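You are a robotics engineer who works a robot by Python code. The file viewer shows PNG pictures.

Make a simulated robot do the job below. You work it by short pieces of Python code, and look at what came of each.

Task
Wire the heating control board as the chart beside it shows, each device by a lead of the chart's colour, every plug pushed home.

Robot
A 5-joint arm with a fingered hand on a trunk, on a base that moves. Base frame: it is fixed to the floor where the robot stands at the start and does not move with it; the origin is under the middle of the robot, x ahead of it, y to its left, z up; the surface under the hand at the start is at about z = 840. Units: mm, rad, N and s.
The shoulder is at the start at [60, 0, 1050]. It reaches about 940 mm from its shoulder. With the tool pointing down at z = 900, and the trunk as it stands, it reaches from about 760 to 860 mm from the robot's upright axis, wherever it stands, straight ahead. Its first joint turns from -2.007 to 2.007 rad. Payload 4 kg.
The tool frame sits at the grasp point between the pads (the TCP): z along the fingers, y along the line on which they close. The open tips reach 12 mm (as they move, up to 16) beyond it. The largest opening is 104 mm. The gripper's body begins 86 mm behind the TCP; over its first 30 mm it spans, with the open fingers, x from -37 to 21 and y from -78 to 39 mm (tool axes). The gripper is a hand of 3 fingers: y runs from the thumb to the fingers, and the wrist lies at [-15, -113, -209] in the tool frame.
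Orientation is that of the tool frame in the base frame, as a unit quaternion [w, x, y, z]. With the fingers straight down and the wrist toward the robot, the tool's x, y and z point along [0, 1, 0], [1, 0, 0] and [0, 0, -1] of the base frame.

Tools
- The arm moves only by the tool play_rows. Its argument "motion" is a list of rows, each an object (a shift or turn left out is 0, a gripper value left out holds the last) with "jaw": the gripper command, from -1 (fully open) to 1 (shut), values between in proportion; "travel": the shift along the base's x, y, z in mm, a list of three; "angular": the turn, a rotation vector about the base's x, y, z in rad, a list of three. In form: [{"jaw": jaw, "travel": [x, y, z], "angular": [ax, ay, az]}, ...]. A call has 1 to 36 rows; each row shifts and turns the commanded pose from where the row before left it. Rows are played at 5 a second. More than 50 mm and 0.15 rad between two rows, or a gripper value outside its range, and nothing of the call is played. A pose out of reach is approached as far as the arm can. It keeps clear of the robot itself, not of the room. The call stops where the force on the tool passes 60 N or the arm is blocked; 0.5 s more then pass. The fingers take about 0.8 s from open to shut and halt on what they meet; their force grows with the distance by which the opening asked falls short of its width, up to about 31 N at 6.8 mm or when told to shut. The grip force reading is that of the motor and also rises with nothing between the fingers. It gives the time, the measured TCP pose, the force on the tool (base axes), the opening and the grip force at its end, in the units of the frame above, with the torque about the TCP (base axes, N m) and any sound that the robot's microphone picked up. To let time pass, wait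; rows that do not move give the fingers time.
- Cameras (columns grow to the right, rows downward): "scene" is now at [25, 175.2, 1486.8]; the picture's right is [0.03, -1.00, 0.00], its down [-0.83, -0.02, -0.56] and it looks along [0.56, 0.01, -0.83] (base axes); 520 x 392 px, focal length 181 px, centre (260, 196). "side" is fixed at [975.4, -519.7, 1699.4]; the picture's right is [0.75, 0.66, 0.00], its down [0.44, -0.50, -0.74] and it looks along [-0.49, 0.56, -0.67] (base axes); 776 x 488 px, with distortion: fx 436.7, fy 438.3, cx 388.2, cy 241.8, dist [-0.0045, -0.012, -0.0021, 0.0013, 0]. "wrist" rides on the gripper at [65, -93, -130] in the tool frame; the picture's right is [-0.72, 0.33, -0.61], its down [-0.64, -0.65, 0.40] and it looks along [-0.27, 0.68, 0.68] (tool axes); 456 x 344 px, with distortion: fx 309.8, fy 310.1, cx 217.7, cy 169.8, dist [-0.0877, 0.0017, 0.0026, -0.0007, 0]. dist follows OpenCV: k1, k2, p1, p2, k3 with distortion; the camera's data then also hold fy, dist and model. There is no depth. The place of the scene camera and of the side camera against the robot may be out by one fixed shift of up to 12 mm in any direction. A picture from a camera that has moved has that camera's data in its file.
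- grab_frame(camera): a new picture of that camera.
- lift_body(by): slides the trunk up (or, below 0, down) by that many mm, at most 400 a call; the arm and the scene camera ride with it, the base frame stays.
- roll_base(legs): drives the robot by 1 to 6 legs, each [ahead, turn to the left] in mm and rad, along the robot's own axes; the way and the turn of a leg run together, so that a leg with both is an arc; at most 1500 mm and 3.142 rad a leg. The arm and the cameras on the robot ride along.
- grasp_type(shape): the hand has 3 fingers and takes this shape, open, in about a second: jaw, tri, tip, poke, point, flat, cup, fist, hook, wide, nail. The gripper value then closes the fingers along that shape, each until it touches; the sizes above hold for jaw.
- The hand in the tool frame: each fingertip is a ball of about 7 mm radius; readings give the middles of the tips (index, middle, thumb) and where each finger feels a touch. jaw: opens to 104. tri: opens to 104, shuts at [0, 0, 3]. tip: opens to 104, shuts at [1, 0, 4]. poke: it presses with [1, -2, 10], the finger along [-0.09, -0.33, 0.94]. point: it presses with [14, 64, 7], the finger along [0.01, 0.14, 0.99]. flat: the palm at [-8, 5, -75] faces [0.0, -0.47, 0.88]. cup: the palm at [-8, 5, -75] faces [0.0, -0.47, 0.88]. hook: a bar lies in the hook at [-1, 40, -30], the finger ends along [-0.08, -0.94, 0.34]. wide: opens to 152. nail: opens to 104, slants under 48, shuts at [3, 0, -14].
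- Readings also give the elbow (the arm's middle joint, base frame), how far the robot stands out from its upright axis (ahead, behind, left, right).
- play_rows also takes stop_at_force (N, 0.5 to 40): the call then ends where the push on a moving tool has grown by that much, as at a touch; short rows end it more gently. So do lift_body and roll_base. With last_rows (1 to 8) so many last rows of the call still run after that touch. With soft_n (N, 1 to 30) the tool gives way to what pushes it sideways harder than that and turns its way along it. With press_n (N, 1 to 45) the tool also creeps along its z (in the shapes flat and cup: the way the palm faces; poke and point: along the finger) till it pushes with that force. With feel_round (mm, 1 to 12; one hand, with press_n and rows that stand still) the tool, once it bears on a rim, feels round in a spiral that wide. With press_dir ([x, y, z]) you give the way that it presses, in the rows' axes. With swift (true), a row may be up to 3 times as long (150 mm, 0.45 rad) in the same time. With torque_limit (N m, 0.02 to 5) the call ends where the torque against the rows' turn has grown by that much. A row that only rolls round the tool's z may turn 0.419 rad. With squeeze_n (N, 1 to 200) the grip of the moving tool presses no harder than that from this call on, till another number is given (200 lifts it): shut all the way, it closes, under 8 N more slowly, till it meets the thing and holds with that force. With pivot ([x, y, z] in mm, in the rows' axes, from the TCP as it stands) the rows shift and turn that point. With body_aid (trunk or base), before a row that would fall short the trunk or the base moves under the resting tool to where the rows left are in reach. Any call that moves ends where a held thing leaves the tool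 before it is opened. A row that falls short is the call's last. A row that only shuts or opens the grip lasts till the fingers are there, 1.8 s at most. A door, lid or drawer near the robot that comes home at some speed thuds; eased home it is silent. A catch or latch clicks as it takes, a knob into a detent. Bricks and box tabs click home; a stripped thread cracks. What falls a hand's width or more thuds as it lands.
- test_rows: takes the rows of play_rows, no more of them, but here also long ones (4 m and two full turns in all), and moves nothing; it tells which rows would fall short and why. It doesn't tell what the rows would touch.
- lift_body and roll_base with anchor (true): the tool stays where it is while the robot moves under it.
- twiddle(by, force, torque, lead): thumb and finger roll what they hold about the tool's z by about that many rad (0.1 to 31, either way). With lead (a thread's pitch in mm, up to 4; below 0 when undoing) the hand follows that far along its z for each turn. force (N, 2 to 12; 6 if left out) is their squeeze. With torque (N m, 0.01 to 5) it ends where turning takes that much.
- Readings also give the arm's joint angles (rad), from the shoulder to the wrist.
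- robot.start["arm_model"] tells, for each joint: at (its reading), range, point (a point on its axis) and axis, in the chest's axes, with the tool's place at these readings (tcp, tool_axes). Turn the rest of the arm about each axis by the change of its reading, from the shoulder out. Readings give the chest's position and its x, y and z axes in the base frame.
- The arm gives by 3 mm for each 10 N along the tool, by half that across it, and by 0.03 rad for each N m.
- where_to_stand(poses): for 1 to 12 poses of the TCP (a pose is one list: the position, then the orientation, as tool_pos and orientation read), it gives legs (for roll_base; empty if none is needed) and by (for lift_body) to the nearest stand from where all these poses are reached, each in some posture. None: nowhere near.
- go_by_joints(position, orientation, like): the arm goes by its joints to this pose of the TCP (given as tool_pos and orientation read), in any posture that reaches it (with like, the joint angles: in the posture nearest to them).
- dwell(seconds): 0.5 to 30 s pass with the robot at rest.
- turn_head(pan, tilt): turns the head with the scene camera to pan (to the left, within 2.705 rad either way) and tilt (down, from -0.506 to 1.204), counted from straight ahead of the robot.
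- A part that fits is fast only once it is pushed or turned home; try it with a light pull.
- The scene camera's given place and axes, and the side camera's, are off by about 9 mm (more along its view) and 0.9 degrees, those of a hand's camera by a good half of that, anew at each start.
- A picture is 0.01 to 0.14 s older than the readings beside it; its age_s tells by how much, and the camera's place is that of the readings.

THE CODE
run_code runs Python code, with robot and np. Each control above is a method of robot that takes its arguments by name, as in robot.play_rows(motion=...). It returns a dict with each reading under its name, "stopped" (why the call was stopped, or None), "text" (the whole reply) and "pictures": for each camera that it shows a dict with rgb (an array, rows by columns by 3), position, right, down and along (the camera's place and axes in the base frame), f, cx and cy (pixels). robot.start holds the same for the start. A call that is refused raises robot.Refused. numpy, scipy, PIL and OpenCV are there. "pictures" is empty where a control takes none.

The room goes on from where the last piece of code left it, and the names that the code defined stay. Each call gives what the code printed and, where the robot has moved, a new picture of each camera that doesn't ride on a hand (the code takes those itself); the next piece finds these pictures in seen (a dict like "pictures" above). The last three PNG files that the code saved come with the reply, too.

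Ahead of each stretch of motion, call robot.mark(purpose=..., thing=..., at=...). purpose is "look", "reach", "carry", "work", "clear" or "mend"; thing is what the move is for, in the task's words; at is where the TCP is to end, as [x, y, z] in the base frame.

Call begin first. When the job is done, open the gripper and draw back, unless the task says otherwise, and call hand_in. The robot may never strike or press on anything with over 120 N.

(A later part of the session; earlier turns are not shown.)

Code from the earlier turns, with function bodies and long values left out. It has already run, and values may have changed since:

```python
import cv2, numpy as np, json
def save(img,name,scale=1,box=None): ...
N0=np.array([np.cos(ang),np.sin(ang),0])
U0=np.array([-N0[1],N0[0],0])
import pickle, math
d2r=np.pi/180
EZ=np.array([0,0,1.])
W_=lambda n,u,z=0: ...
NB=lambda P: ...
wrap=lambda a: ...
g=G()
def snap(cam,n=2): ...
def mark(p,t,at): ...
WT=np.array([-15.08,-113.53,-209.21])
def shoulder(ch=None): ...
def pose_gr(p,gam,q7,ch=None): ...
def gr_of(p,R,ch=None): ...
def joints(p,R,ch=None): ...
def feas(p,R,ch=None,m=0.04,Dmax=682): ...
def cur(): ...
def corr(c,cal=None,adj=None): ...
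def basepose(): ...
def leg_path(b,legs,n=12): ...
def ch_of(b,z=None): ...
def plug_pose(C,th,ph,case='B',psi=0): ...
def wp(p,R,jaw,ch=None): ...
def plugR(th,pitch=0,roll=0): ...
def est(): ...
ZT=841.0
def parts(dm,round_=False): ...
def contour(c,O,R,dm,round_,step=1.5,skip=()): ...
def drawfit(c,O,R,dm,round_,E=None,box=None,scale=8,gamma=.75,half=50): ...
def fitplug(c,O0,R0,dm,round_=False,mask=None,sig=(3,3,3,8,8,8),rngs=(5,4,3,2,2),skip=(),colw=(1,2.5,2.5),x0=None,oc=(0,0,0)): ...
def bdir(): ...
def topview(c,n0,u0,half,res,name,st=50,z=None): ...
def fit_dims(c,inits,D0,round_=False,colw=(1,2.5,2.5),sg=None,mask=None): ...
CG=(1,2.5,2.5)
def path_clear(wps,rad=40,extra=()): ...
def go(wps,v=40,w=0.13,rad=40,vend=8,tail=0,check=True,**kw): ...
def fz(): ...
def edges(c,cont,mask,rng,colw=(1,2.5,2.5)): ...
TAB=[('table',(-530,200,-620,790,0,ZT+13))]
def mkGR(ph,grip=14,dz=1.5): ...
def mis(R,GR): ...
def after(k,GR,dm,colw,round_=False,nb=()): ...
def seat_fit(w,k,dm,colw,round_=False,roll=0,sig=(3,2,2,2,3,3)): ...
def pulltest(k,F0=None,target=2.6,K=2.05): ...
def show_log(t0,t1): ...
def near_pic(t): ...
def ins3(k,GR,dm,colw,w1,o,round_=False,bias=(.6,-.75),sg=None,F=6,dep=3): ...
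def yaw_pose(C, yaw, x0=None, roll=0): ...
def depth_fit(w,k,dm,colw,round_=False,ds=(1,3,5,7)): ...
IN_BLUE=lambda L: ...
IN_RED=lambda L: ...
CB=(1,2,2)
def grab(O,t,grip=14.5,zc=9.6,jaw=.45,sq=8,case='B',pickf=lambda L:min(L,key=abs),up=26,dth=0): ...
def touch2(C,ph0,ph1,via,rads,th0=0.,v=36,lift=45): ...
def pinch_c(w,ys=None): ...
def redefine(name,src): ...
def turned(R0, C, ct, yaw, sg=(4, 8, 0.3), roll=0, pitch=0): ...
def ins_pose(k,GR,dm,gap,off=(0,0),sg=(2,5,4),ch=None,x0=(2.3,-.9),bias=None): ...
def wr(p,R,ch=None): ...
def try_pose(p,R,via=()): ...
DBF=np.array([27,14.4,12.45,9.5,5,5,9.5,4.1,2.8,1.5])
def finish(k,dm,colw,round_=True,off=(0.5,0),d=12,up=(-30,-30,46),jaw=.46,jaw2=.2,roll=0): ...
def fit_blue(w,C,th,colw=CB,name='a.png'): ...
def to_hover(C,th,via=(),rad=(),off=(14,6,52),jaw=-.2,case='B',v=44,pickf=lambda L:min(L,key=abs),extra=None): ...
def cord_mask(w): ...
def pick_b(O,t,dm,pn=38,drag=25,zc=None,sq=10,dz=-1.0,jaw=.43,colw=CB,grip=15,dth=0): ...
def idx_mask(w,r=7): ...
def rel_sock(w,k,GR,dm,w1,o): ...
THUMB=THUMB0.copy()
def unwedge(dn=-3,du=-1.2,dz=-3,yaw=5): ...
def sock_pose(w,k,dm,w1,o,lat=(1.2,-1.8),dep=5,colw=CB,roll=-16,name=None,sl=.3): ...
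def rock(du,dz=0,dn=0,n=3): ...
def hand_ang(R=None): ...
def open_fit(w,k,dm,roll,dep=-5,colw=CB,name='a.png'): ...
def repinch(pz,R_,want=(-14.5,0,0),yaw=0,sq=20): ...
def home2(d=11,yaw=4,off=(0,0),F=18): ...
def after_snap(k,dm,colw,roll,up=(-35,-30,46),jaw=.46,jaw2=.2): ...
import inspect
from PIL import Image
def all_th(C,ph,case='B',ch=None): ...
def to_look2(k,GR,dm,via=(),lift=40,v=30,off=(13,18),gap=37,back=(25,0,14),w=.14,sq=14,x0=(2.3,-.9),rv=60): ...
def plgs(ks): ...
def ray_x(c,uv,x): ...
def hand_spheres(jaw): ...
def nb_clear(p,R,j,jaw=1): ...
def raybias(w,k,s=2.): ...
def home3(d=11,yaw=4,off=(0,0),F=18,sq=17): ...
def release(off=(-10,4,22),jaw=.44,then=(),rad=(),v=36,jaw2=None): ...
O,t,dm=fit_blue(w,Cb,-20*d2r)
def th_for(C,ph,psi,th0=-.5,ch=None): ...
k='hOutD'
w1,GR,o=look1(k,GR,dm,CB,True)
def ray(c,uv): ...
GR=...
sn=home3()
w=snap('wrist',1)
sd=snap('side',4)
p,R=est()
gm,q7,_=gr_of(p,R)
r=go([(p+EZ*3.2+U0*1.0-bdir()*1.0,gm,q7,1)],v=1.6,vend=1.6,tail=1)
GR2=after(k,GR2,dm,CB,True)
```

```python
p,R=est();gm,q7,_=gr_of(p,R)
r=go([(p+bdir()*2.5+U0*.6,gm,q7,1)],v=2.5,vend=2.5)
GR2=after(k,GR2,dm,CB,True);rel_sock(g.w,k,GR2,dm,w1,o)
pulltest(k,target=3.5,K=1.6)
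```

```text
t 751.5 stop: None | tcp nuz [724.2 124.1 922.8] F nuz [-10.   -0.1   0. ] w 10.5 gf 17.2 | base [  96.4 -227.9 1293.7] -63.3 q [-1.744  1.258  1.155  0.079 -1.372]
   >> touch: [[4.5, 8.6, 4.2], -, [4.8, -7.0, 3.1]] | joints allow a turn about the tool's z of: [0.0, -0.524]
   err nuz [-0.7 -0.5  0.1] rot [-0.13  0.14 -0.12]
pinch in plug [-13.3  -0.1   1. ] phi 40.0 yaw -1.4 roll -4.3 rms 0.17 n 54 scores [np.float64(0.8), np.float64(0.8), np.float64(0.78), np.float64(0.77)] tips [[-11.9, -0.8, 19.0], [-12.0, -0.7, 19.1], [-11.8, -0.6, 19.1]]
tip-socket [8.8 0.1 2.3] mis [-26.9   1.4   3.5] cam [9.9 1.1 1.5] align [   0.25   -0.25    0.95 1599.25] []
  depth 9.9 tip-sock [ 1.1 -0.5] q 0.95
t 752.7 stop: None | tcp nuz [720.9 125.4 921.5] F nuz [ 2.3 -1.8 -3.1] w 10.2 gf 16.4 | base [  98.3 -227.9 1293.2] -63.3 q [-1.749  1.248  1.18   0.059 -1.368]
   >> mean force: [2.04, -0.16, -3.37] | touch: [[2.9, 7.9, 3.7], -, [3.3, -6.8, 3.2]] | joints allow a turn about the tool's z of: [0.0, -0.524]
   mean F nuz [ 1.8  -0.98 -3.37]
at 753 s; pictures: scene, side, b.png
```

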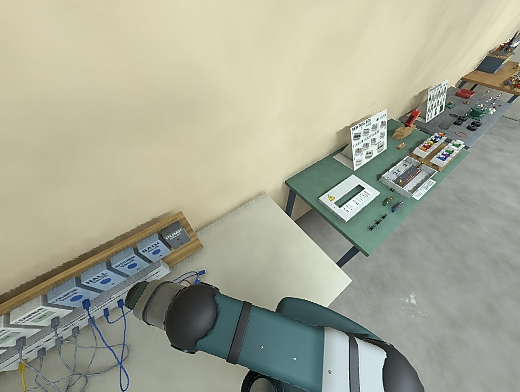

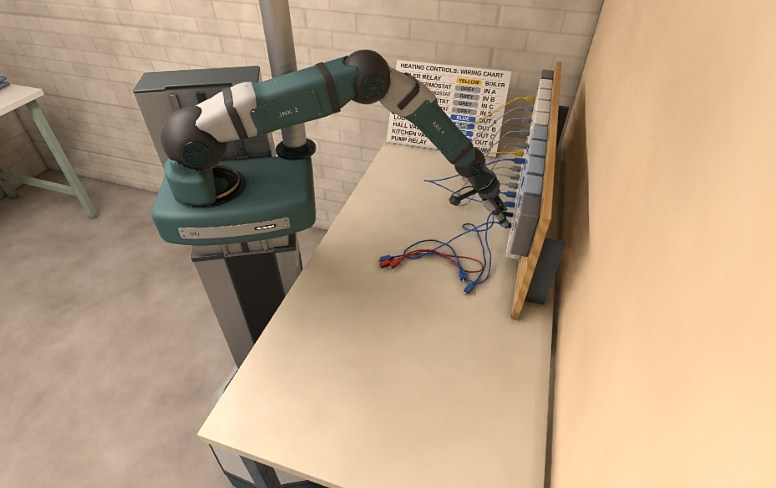

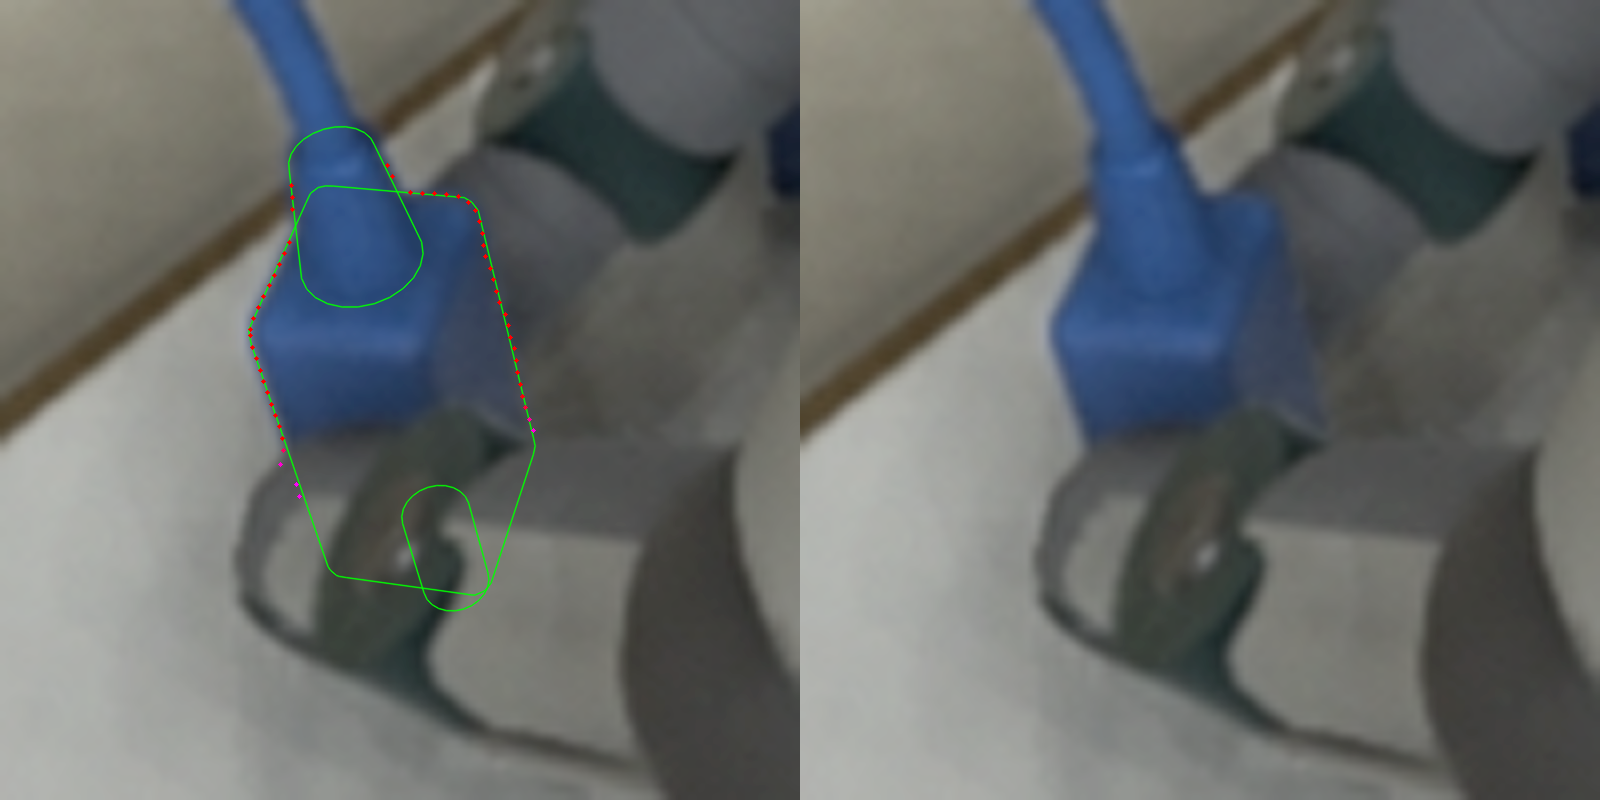

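```python
PLG={'A1':(418,-40,-150),'R1':(424,-60,-125),'R2':(450,-50,-115),'B2':(637,-40,-72),'C2':(660,-82,-108)}
def pick_opts(ch,names):
    for nm in names:
        n_,u_,th=PLG[nm];C=W_(n_,u_,ZT+8.9);best=None
        for phd in range(-48,49,3):
            for x in all_th(C,phd*d2r,'B',ch):
                pp,RR=plug_pose(C,x,phd*d2r);r_=np.linalg.norm((pp+RR@WT-shoulder(ch))[:2]);dl=wrap(th*d2r-x)/d2r
                if feas(pp,RR,ch) and r_>=235 and (best is None or abs(dl)<abs(best[1])): best=(phd,round(dl),int(r_),round(gr_of(pp,RR,ch)[1],2))
        print('   ',nm,'phi,delta,r,q7',best)
b0=basepose()
for L in (0,-100,-200,-300):
    b=leg_path(b0,[[L,0]],1)[-1];ch=ch_of(b);print('back',L,b[:2].round(),NB(shoulder(ch)).round());pick_opts(ch,PLG)
    for kk,nb in (('hPump','hOutD'),('dHallV','dLoungeV'),('dKitV','dHallV'),('dBathV','dKitV'),('dPump','dBathV')):
        G=mkGR(35*d2r,15,0);pi_,Ri=ins_pose(kk,G,dm,-9,sg=(60,2,2),ch=ch);print('      ',kk,'D',round(joints(pi_,Ri,ch)[1]),'roll',mis(Ri,G)[0].round(),nb_clear(pi_,Ri,nb)[0],end=';')
    print()
```

```text
back 0 [  98. -228.] [ 125. -282. 1293.]
    A1 phi,delta,r,q7 (48, 40, 562, 2.07)
    R1 phi,delta,r,q7 (-18, -44, 235, 0.5)
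    R2 phi,delta,r,q7 (-30, -22, 237, 0.76)
    B2 phi,delta,r,q7 (-3, -1, 451, 0.09)
    C2 phi,delta,r,q7 (-33, 1, 402, 0.82)
       hPump D 603 roll -24.0 4.4;       dHallV D 630 roll -19.0 35.3;       dKitV D 588 roll -24.0 32.8;       dBathV D 551 roll -28.0 30.7;       dPump D 521 roll -32.0 28.8;
back -100 [  53. -139.] [  80. -192. 1293.]
    A1 phi,delta,r,q7 (48, 55, 553, 2.07)
    R1 phi,delta,r,q7 (-15, -32, 237, 0.42)
    R2 phi,delta,r,q7 (-27, -10, 241, 0.7)
    B2 phi,delta,r,q7 (3, 0, 465, -0.09)
    C2 phi,delta,r,q7 (-21, 0, 448, 0.57)
       hPump D 608 roll -30.0 0.3;       dHallV D 626 roll -25.0 31.9;       dKitV D 591 roll -29.0 30.0;       dBathV D 563 roll -33.0 28.4;       dPump D 542 roll -37.0 26.3;
back -200 [  9. -49.] [  35. -103. 1293.]
    A1 phi,delta,r,q7 (-24, -36, 239, 0.64)
    R1 phi,delta,r,q7 (-27, -5, 235, 0.7)
    R2 phi,delta,r,q7 (-24, 1, 269, 0.64)
    B2 phi,delta,r,q7 (9, 1, 490, -0.26)
    C2 phi,delta,r,q7 (-12, -2, 499, 0.34)
       hPump D 623 roll -35.0 -3.0;       dHallV D 632 roll -31.0 29.5;       dKitV D 605 roll -34.0 28.1;       dBathV D 586 roll -38.0 25.8;       dPump D 574 roll -42.0 22.7;
back -300 [-36.  40.] [  -9.  -13. 1293.]
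    A1 phi,delta,r,q7 (-42, -9, 240, 0.98)
    R1 phi,delta,r,q7 (-21, 1, 294, 0.57)
    R2 phi,delta,r,q7 (-12, -2, 335, 0.34)
    B2 phi,delta,r,q7 (15, 1, 527, -0.42)
    C2 phi,delta,r,q7 (-9, 2, 552, 0.26)
       hPump D 648 roll -39.0 -5.6;       dHallV D 648 roll -35.0 27.8;       dKitV D 630 roll -39.0 25.4;       dBathV D 619 roll -42.0 22.3;       dPump D 617 roll -45.0 18.7;
at 753 s; pictures: none, as the robot has not moved
```

```python
p,gm,q7=release()
go([(p+W_(-10,3,22),gm,q7,.44),(p+W_(-38,-22,46),gm,q7,.2)],v=25,rad=15,vend=14)
w=snap('wrist',1);Image.fromarray(seat_fit(w,k,dm,CB,True,roll=-26*d2r,sig=(3,2,2,12,3,3))).save('a.png');save(w['rgb'],'b.png',2);g.wl=w
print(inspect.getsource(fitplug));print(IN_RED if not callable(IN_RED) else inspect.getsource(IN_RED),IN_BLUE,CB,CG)
```

```text
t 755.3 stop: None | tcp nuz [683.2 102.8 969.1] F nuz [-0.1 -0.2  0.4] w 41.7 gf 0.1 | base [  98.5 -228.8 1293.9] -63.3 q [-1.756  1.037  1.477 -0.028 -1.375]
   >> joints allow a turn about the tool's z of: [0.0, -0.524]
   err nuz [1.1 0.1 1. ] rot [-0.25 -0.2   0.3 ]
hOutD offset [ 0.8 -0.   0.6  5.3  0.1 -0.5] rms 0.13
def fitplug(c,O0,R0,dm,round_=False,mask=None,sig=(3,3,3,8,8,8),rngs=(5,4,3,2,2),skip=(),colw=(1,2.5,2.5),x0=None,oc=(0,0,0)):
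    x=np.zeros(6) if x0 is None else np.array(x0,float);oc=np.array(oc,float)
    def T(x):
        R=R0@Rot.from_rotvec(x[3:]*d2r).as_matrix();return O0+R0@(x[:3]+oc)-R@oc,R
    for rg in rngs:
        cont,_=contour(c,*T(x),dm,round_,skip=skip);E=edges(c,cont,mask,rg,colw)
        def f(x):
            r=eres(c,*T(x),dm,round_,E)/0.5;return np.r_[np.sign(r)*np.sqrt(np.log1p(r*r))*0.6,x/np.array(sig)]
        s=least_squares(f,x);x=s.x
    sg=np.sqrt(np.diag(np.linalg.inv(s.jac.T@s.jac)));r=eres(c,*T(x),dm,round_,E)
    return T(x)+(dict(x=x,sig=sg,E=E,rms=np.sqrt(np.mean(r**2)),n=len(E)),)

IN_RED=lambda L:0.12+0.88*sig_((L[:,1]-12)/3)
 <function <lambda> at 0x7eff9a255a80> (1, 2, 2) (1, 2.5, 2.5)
at 755 s; pictures: scene, side, a.png, b.png
```

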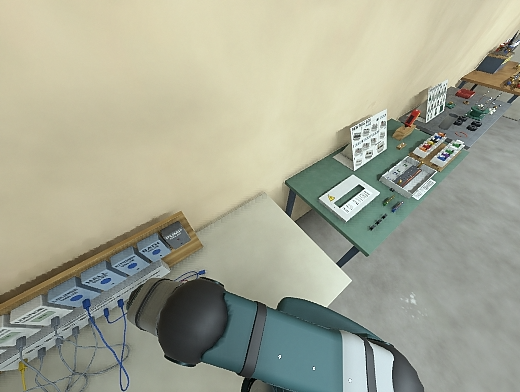

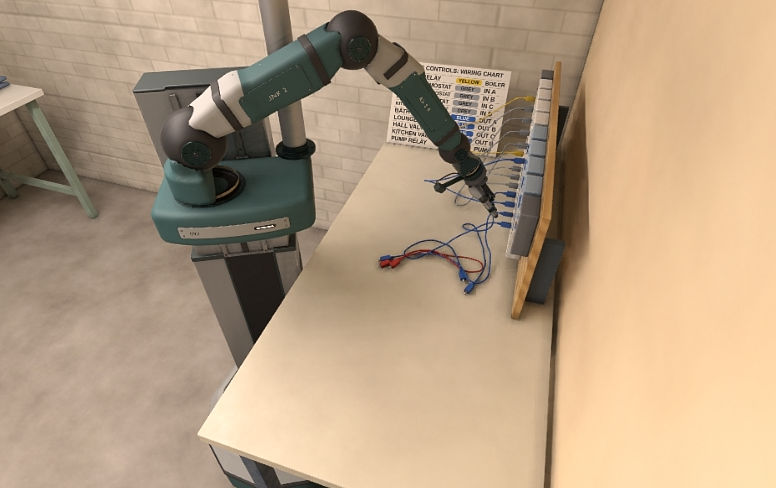

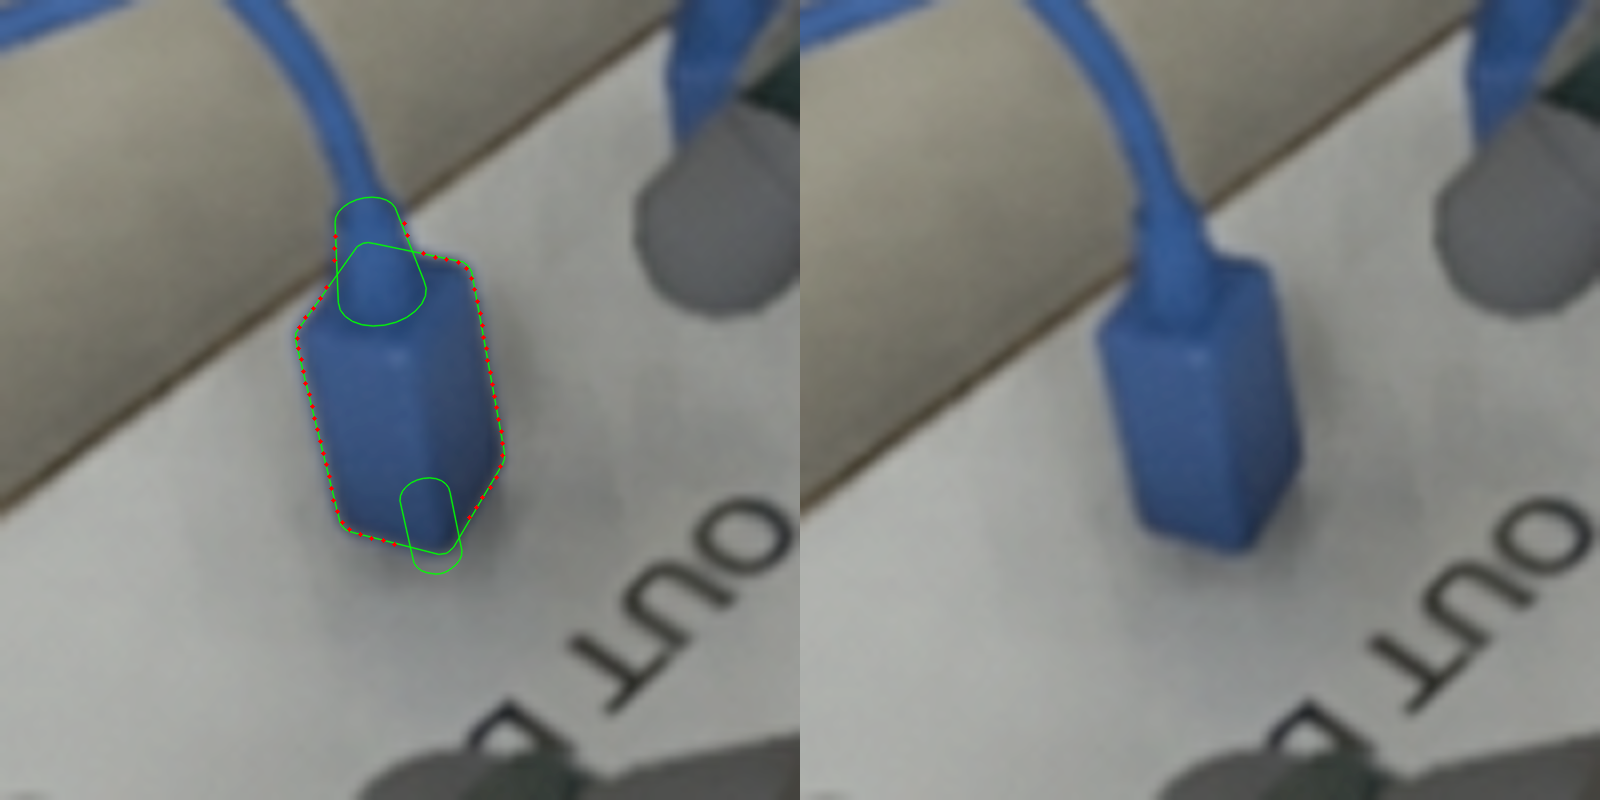

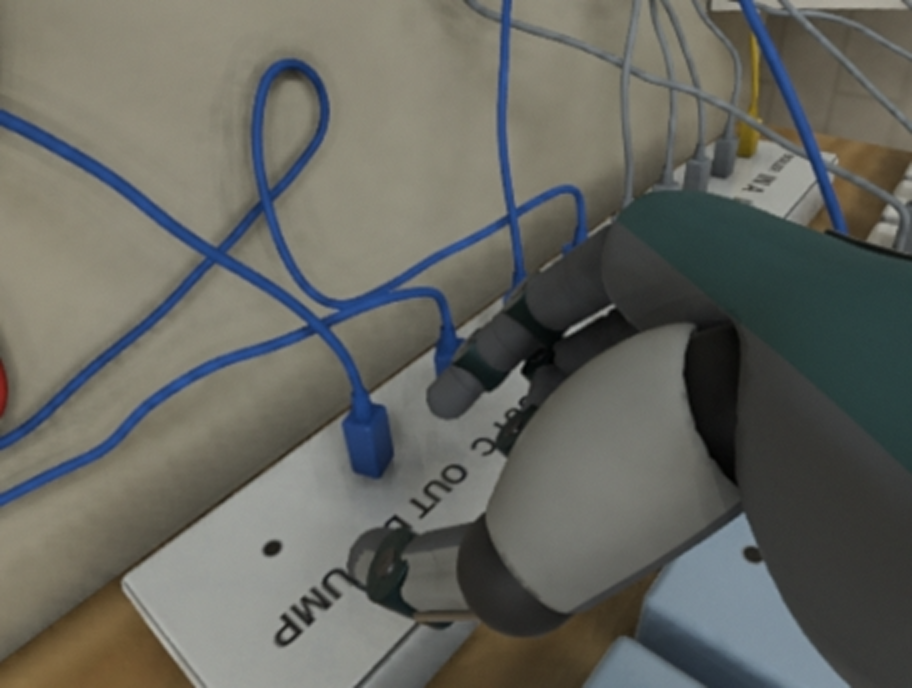

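```python
g.thing='red lead'
Cr=W_(450,-50,ZT+9);th_=[x for x in all_th(Cr,-24*d2r) if x<0][0];pp,RR=plug_pose(Cr,th_,-24*d2r)
e=wp(pp+EZ*58+W_(6,10,0),RR,-.1);Rr=pose_gr(*e[:3]);print(th_/d2r,np.linalg.norm((e[0]+Rr@WT-shoulder())[:2]),joints(e[0],Rr))
p,R=est();gm,q7,_=gr_of(p,R)
wps=[(W_(590,40,975),gm*.6+e[1]*.4,q7*.6+e[2]*.4,0),e];print(path_clear(wps,[60,10],TAB))
mark('reach',g.thing,Cr);go(wps,v=40,w=.145,rad=[60,10],vend=6)
w=snap('wrist',3);save(w['rgb'],'b.png',3)
```

```text
-87.79625406997934 261.15471352645756 (array([-1.652,  0.988,  2.379, -0.978,  0.652]), 327.9910308438059)
(46.3, 'table', array([  0., -35.,   3.]))
t 759.0 stop: None | tcp nuz [455.  -42.4 911.3] F nuz [-0.5  0.3  0.1] w 55.3 gf 0.0 | base [  98.4 -229.  1294. ] -63.3 q [-1.649  0.981  2.382 -0.972  0.653]
   >> joints allow a turn about the tool's z of: [0.0, 0.0]
   err nuz [-2.  -0.6  0.5] rot [-0.01  0.25 -0.12]
at 759 s; pictures: scene, side, b.png
```

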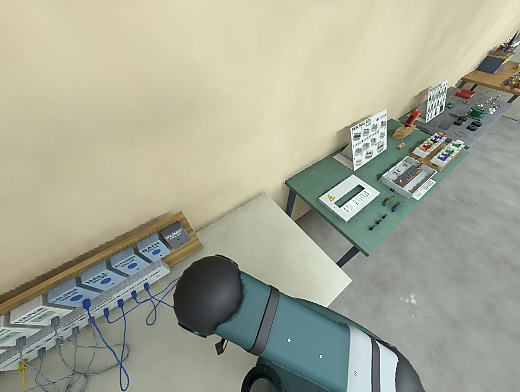

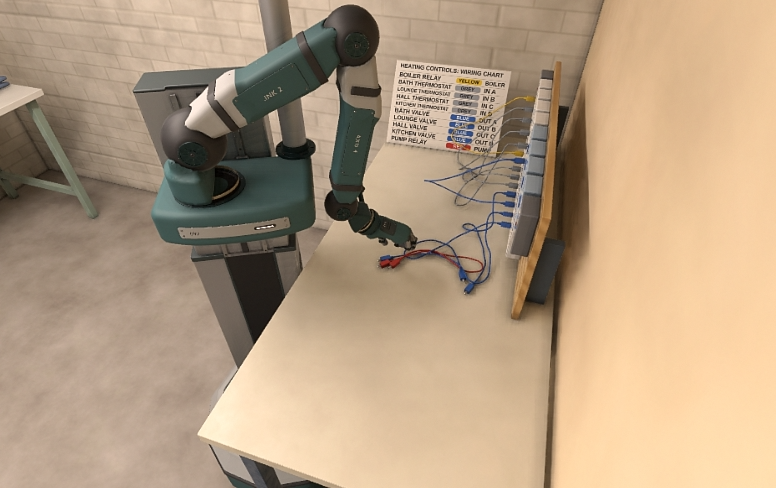

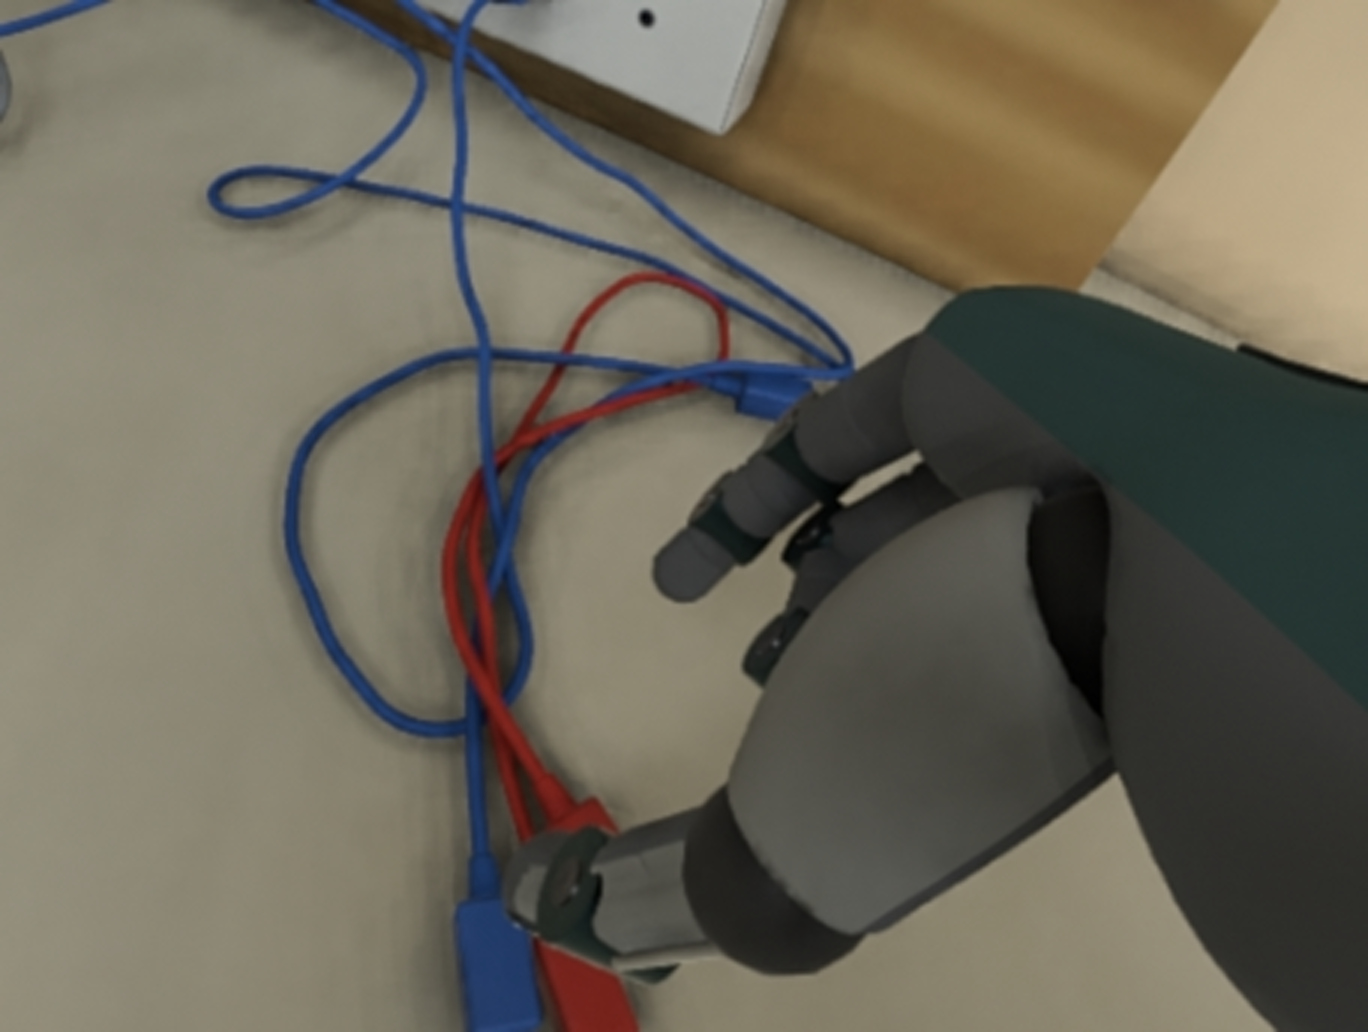

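```python
sd=snap('side',6)
a=topview(w,440,-40,60,.14,None,st=10*2,z=ZT+8);b=topview(sd,440,-40,60,.14,None,st=20,z=ZT+8)
Image.fromarray(np.hstack([a,b])).save('a.png')
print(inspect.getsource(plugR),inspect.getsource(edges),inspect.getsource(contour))
```

```text
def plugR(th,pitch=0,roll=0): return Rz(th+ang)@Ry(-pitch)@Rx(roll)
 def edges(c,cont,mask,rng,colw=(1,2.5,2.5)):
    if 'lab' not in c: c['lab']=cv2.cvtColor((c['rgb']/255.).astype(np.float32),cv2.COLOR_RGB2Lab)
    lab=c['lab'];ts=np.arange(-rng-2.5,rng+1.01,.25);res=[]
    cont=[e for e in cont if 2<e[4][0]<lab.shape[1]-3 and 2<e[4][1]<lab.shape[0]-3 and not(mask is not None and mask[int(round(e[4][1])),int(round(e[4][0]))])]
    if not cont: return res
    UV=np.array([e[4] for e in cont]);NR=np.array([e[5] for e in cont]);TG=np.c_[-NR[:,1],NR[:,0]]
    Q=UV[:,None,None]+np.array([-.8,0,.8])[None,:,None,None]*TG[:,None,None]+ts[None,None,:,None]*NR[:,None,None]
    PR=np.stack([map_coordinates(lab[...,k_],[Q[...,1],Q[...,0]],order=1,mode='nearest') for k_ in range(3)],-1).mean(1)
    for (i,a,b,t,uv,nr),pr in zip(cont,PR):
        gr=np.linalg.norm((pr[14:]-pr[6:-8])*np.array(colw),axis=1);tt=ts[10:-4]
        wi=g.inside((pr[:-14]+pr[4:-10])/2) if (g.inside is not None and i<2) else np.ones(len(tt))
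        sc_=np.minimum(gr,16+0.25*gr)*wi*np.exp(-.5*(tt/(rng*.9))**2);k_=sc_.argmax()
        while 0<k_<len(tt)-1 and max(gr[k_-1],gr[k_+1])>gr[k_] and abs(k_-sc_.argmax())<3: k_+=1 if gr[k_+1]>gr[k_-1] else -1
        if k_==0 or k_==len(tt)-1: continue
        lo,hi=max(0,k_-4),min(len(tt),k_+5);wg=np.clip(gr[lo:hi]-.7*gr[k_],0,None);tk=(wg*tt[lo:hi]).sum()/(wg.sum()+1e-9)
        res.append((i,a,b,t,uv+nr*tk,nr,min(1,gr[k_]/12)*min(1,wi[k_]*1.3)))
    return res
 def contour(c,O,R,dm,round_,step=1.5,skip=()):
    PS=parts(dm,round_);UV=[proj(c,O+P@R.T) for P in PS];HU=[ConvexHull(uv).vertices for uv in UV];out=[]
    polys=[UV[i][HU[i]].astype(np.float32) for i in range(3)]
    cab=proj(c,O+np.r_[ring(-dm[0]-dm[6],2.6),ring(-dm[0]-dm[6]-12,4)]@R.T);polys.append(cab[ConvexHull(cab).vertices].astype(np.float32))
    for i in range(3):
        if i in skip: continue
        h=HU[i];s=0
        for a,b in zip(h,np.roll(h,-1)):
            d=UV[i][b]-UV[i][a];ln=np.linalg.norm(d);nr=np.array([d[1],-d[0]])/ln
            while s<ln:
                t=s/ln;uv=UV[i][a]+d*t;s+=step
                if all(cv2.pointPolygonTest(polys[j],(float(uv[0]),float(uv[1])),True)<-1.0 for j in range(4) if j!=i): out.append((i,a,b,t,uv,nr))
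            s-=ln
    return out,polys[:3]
at 759 s; pictures: a.png
```

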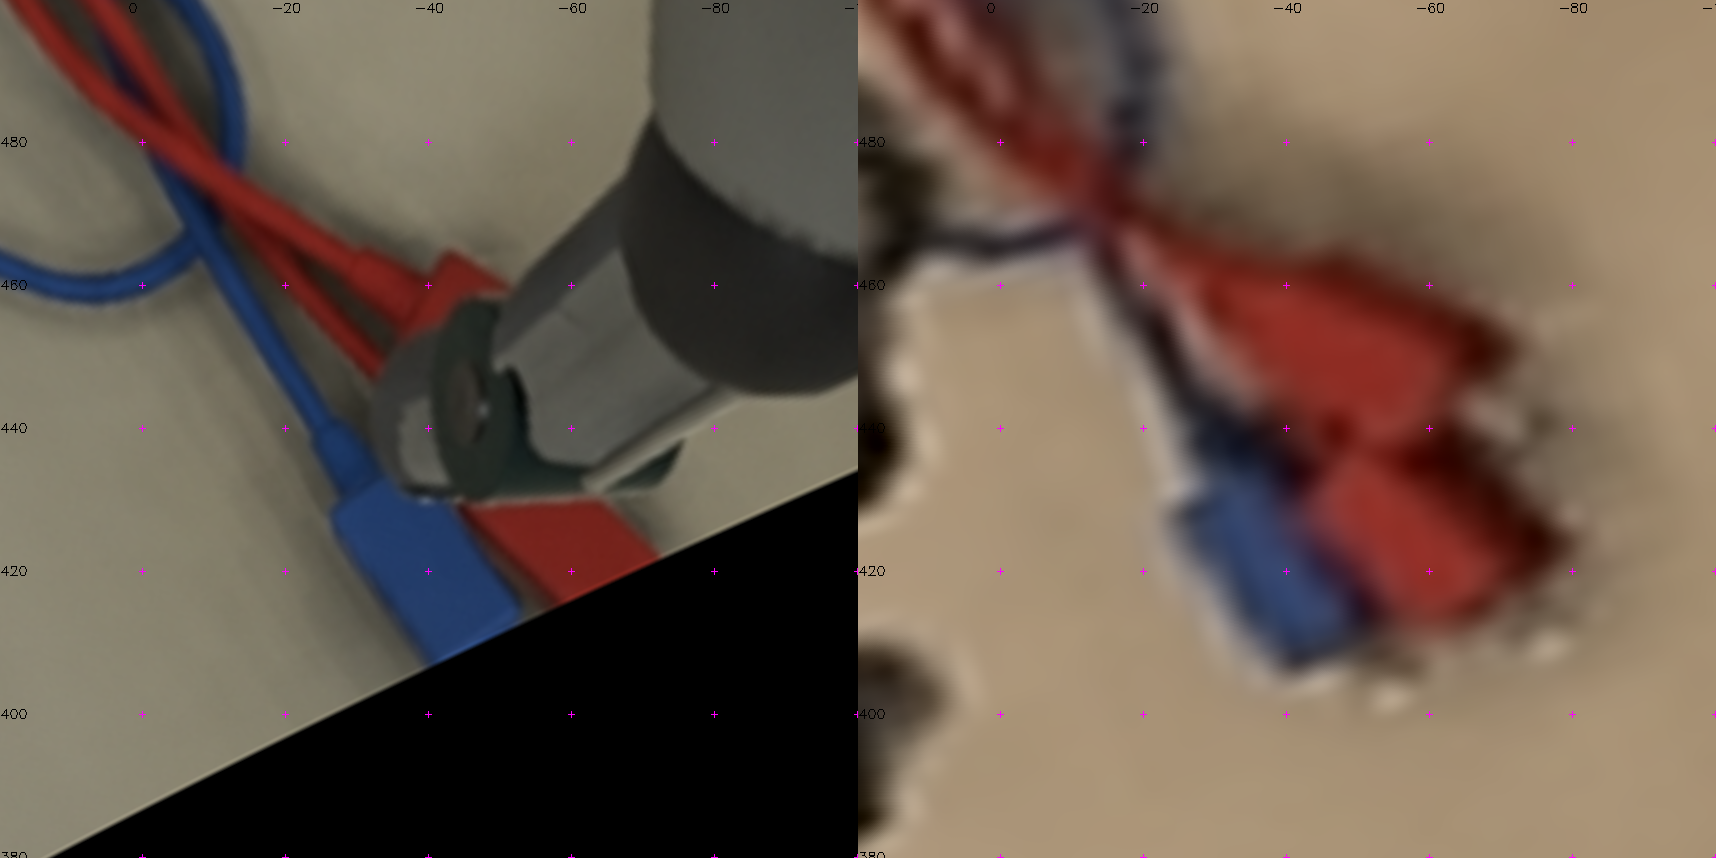

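```python
g.inside=IN_RED;c=corr(w)
M=np.zeros_like(THUMB);cv2.fillPoly(M,[np.array([[165,290],[172,279],[190,273],[203,273],[210,276],[232,266],[245,250],[300,250],[300,344],[165,344]])],1)
best=[]
for th0,pt in ((-120,-8),(-116,-12),(-124,-5)):
    R0=plugR(th0*d2r,pt*d2r,0);O0=W_(456,-39.5,ZT+10)+R0[:,0]*27
    O_,R_,inf=fitplug(c,O0,R0,DBF,True,M,sig=(4,4,2,15,6,6),colw=CB,rngs=(8,6,4,3,2),skip=(2,),oc=(-27,0,0))
    print('front',NB(O_).round(1),'rear',NB(O_-R_[:,0]*27).round(1),'th %.1f pitch %.1f roll %.1f'%(math.atan2(R_[:,0]@U0,R_[:,0]@N0)/d2r,math.asin(R_[2,0])/d2r,math.atan2(R_[2,1],R_[2,2])/d2r),'rms %.2f n %d'%(inf['rms'],inf['n']));best.append((O_,R_,inf))
O_,R_,inf=best[0];Image.fromarray(drawfit(c,O_,R_,DBF,True,inf['E'])).save('a.png')
Image.fromarray(drawfit(corr(sd),O_,R_,DBF,True,[],scale=20)).save('b.png')
```

```text
front [442.9 -61.7 847.6] rear [456.2 -38.5 851.1] th -119.9 pitch -7.5 roll 1.7 rms 0.11 n 24
front [444.3 -61.7 844.9] rear [456.4 -38.3 851. ] th -117.4 pitch -13.1 roll 1.7 rms 0.12 n 25
front [441.6 -61.2 849.4] rear [456.1 -38.5 851.1] th -122.6 pitch -3.7 roll -1.5 rms 0.12 n 24
at 759 s; pictures: a.png
```

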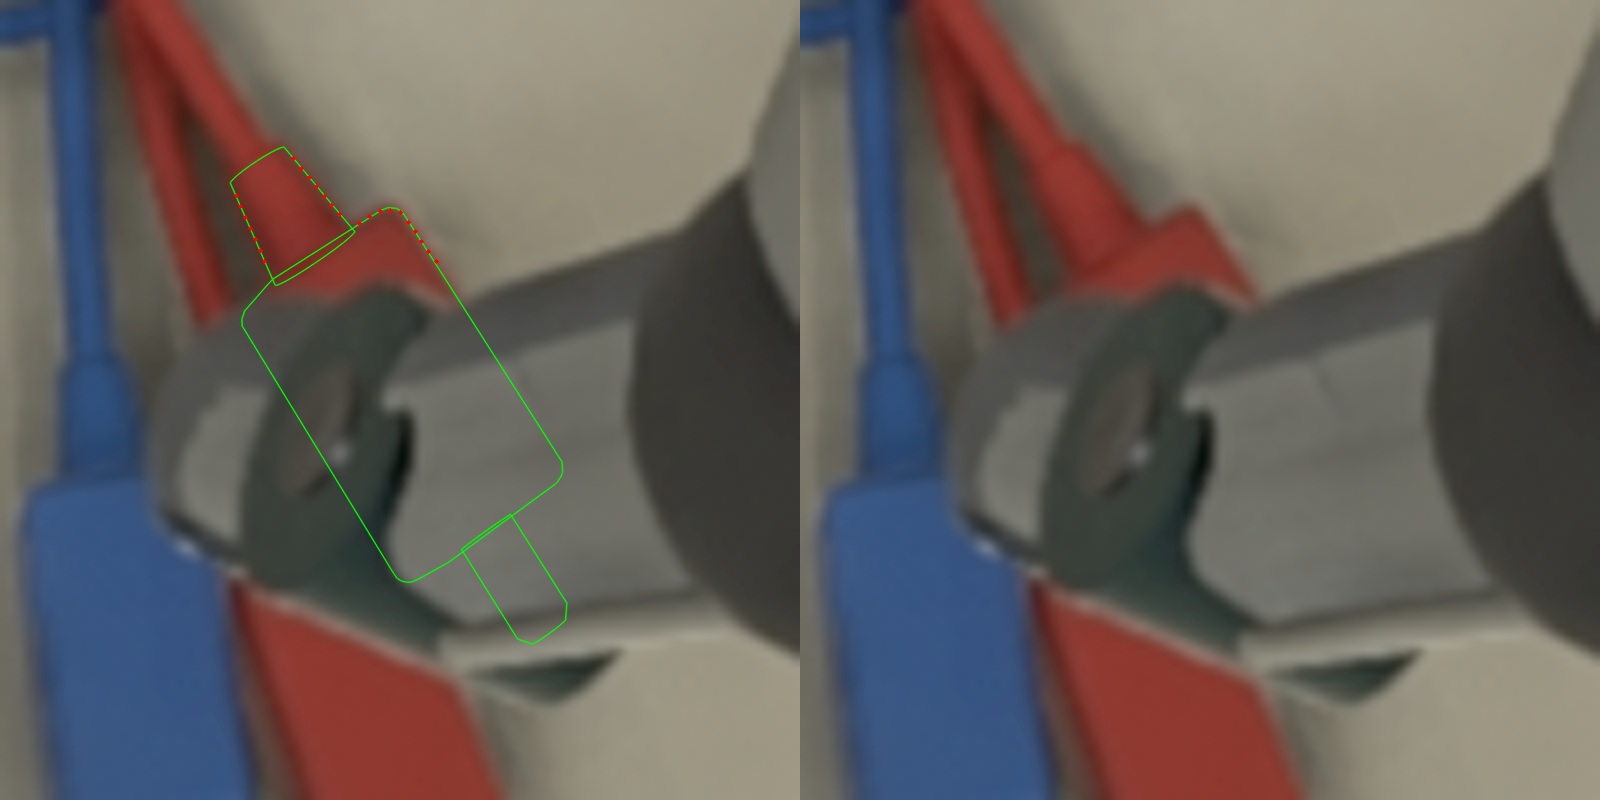

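```python
TH_=np.array([0.3,-11,3.2]);p,R=est();gm,q7,_=gr_of(p,R)
def tcp_for(X,ct,gm,q7):
    p=X.copy()
    for i in range(4): p=X-pose_gr(p,gm,q7)@ct
    return p
P0=tcp_for(W_(445,-51.3,864.5),TH_,gm,q7);print(NB(P0),np.linalg.norm((P0+pose_gr(P0,gm,q7)@WT-shoulder())[:2]))
mark('reach',g.thing,P0)
go([(P0+EZ*14,gm,q7,.88),(P0,gm,q7,.88)],v=16,rad=8,vend=2,tail=1)
w=snap('wrist',1);save(w['rgb'],'b.png',3);ft=np.array(g.r['fingertips']);p,R=cur();print(ft,[NB(p+R@x).round(1) for x in ft])
```

```text
[456.046 -52.721 867.202] 254.47174329083293
t 760.5 stop: None | tcp nuz [455.4 -51.5 868.2] F nuz [-0.1 -0.2  1. ] w 7.5 gf 15.4 | base [  98.3 -228.8 1293.9] -63.3 q [-1.627  1.133  2.306 -1.045  0.648]
   >> joints allow a turn about the tool's z of: [0.0, 0.0]
   err nuz [-0.6  1.2  1. ] rot [-0.36  0.02  0.01]
[[  1.4   4.3   2.2]
 [ -8.8  -4.2 -49.2]
 [ -0.1  -8.2   1.1]] [array([459.7, -49.2, 866.7]), array([452. , -79.7, 909.5]), array([447.2, -51.2, 867.2])]
at 760 s; pictures: scene, side, b.png
```

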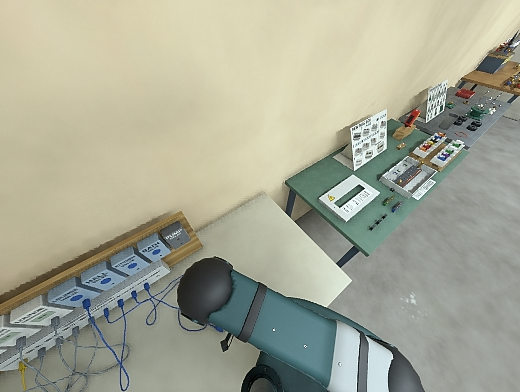

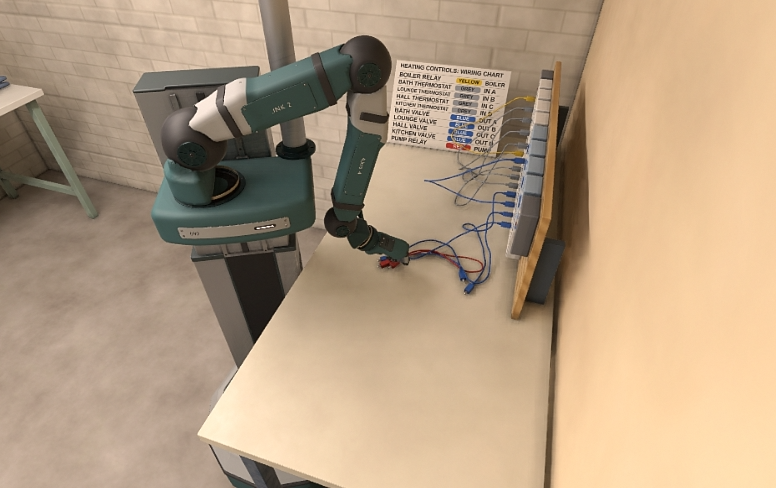

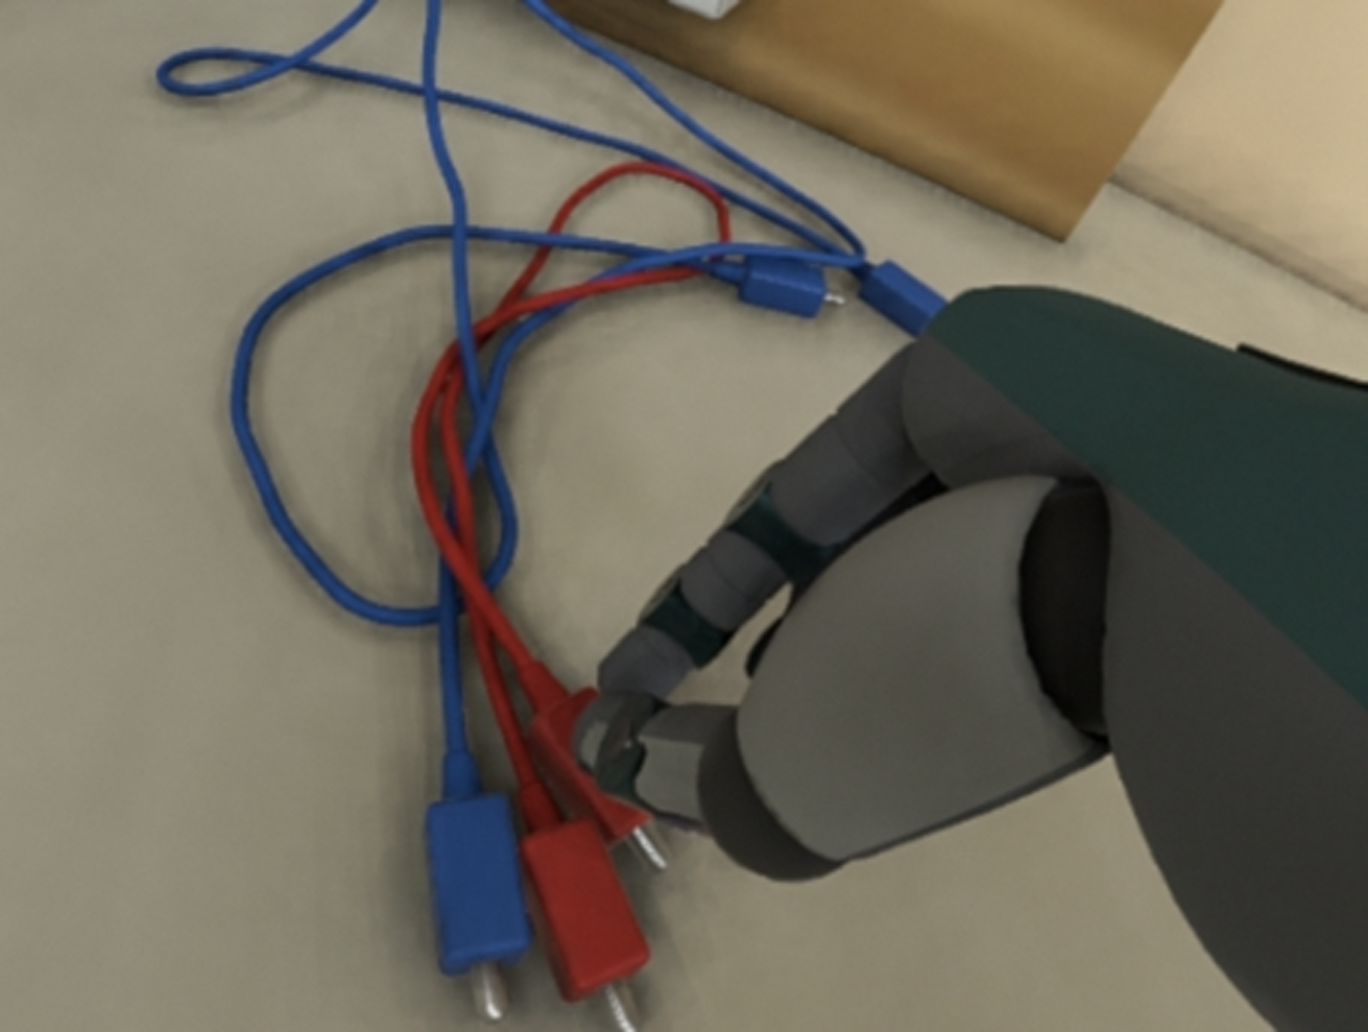

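```python
w=snap('wrist',6);c=corr(w);save(w['rgb'],'b.png',10,(130,210,250,344))
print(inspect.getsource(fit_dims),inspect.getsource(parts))
for i in (len(g.pics)-1,):
    pass
```

```text
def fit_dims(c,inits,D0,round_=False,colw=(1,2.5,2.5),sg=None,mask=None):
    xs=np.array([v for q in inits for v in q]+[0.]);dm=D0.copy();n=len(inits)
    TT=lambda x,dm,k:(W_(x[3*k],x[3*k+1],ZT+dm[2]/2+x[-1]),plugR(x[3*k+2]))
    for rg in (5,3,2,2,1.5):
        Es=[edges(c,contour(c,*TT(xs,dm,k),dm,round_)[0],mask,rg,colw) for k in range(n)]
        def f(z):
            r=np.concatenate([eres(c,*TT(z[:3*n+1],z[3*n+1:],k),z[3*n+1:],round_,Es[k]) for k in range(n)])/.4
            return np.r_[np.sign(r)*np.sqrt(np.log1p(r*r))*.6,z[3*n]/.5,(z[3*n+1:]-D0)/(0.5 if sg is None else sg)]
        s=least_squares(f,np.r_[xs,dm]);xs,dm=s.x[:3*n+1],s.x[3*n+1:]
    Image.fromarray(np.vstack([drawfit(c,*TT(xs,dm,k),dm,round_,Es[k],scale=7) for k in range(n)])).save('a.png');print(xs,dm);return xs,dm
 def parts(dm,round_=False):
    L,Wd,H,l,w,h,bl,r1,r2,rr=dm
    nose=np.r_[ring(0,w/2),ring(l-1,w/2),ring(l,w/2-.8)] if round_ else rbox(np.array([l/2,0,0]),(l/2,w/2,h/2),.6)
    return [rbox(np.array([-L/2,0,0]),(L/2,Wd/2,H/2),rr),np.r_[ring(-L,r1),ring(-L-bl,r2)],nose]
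at 760 s; pictures: b.png
```

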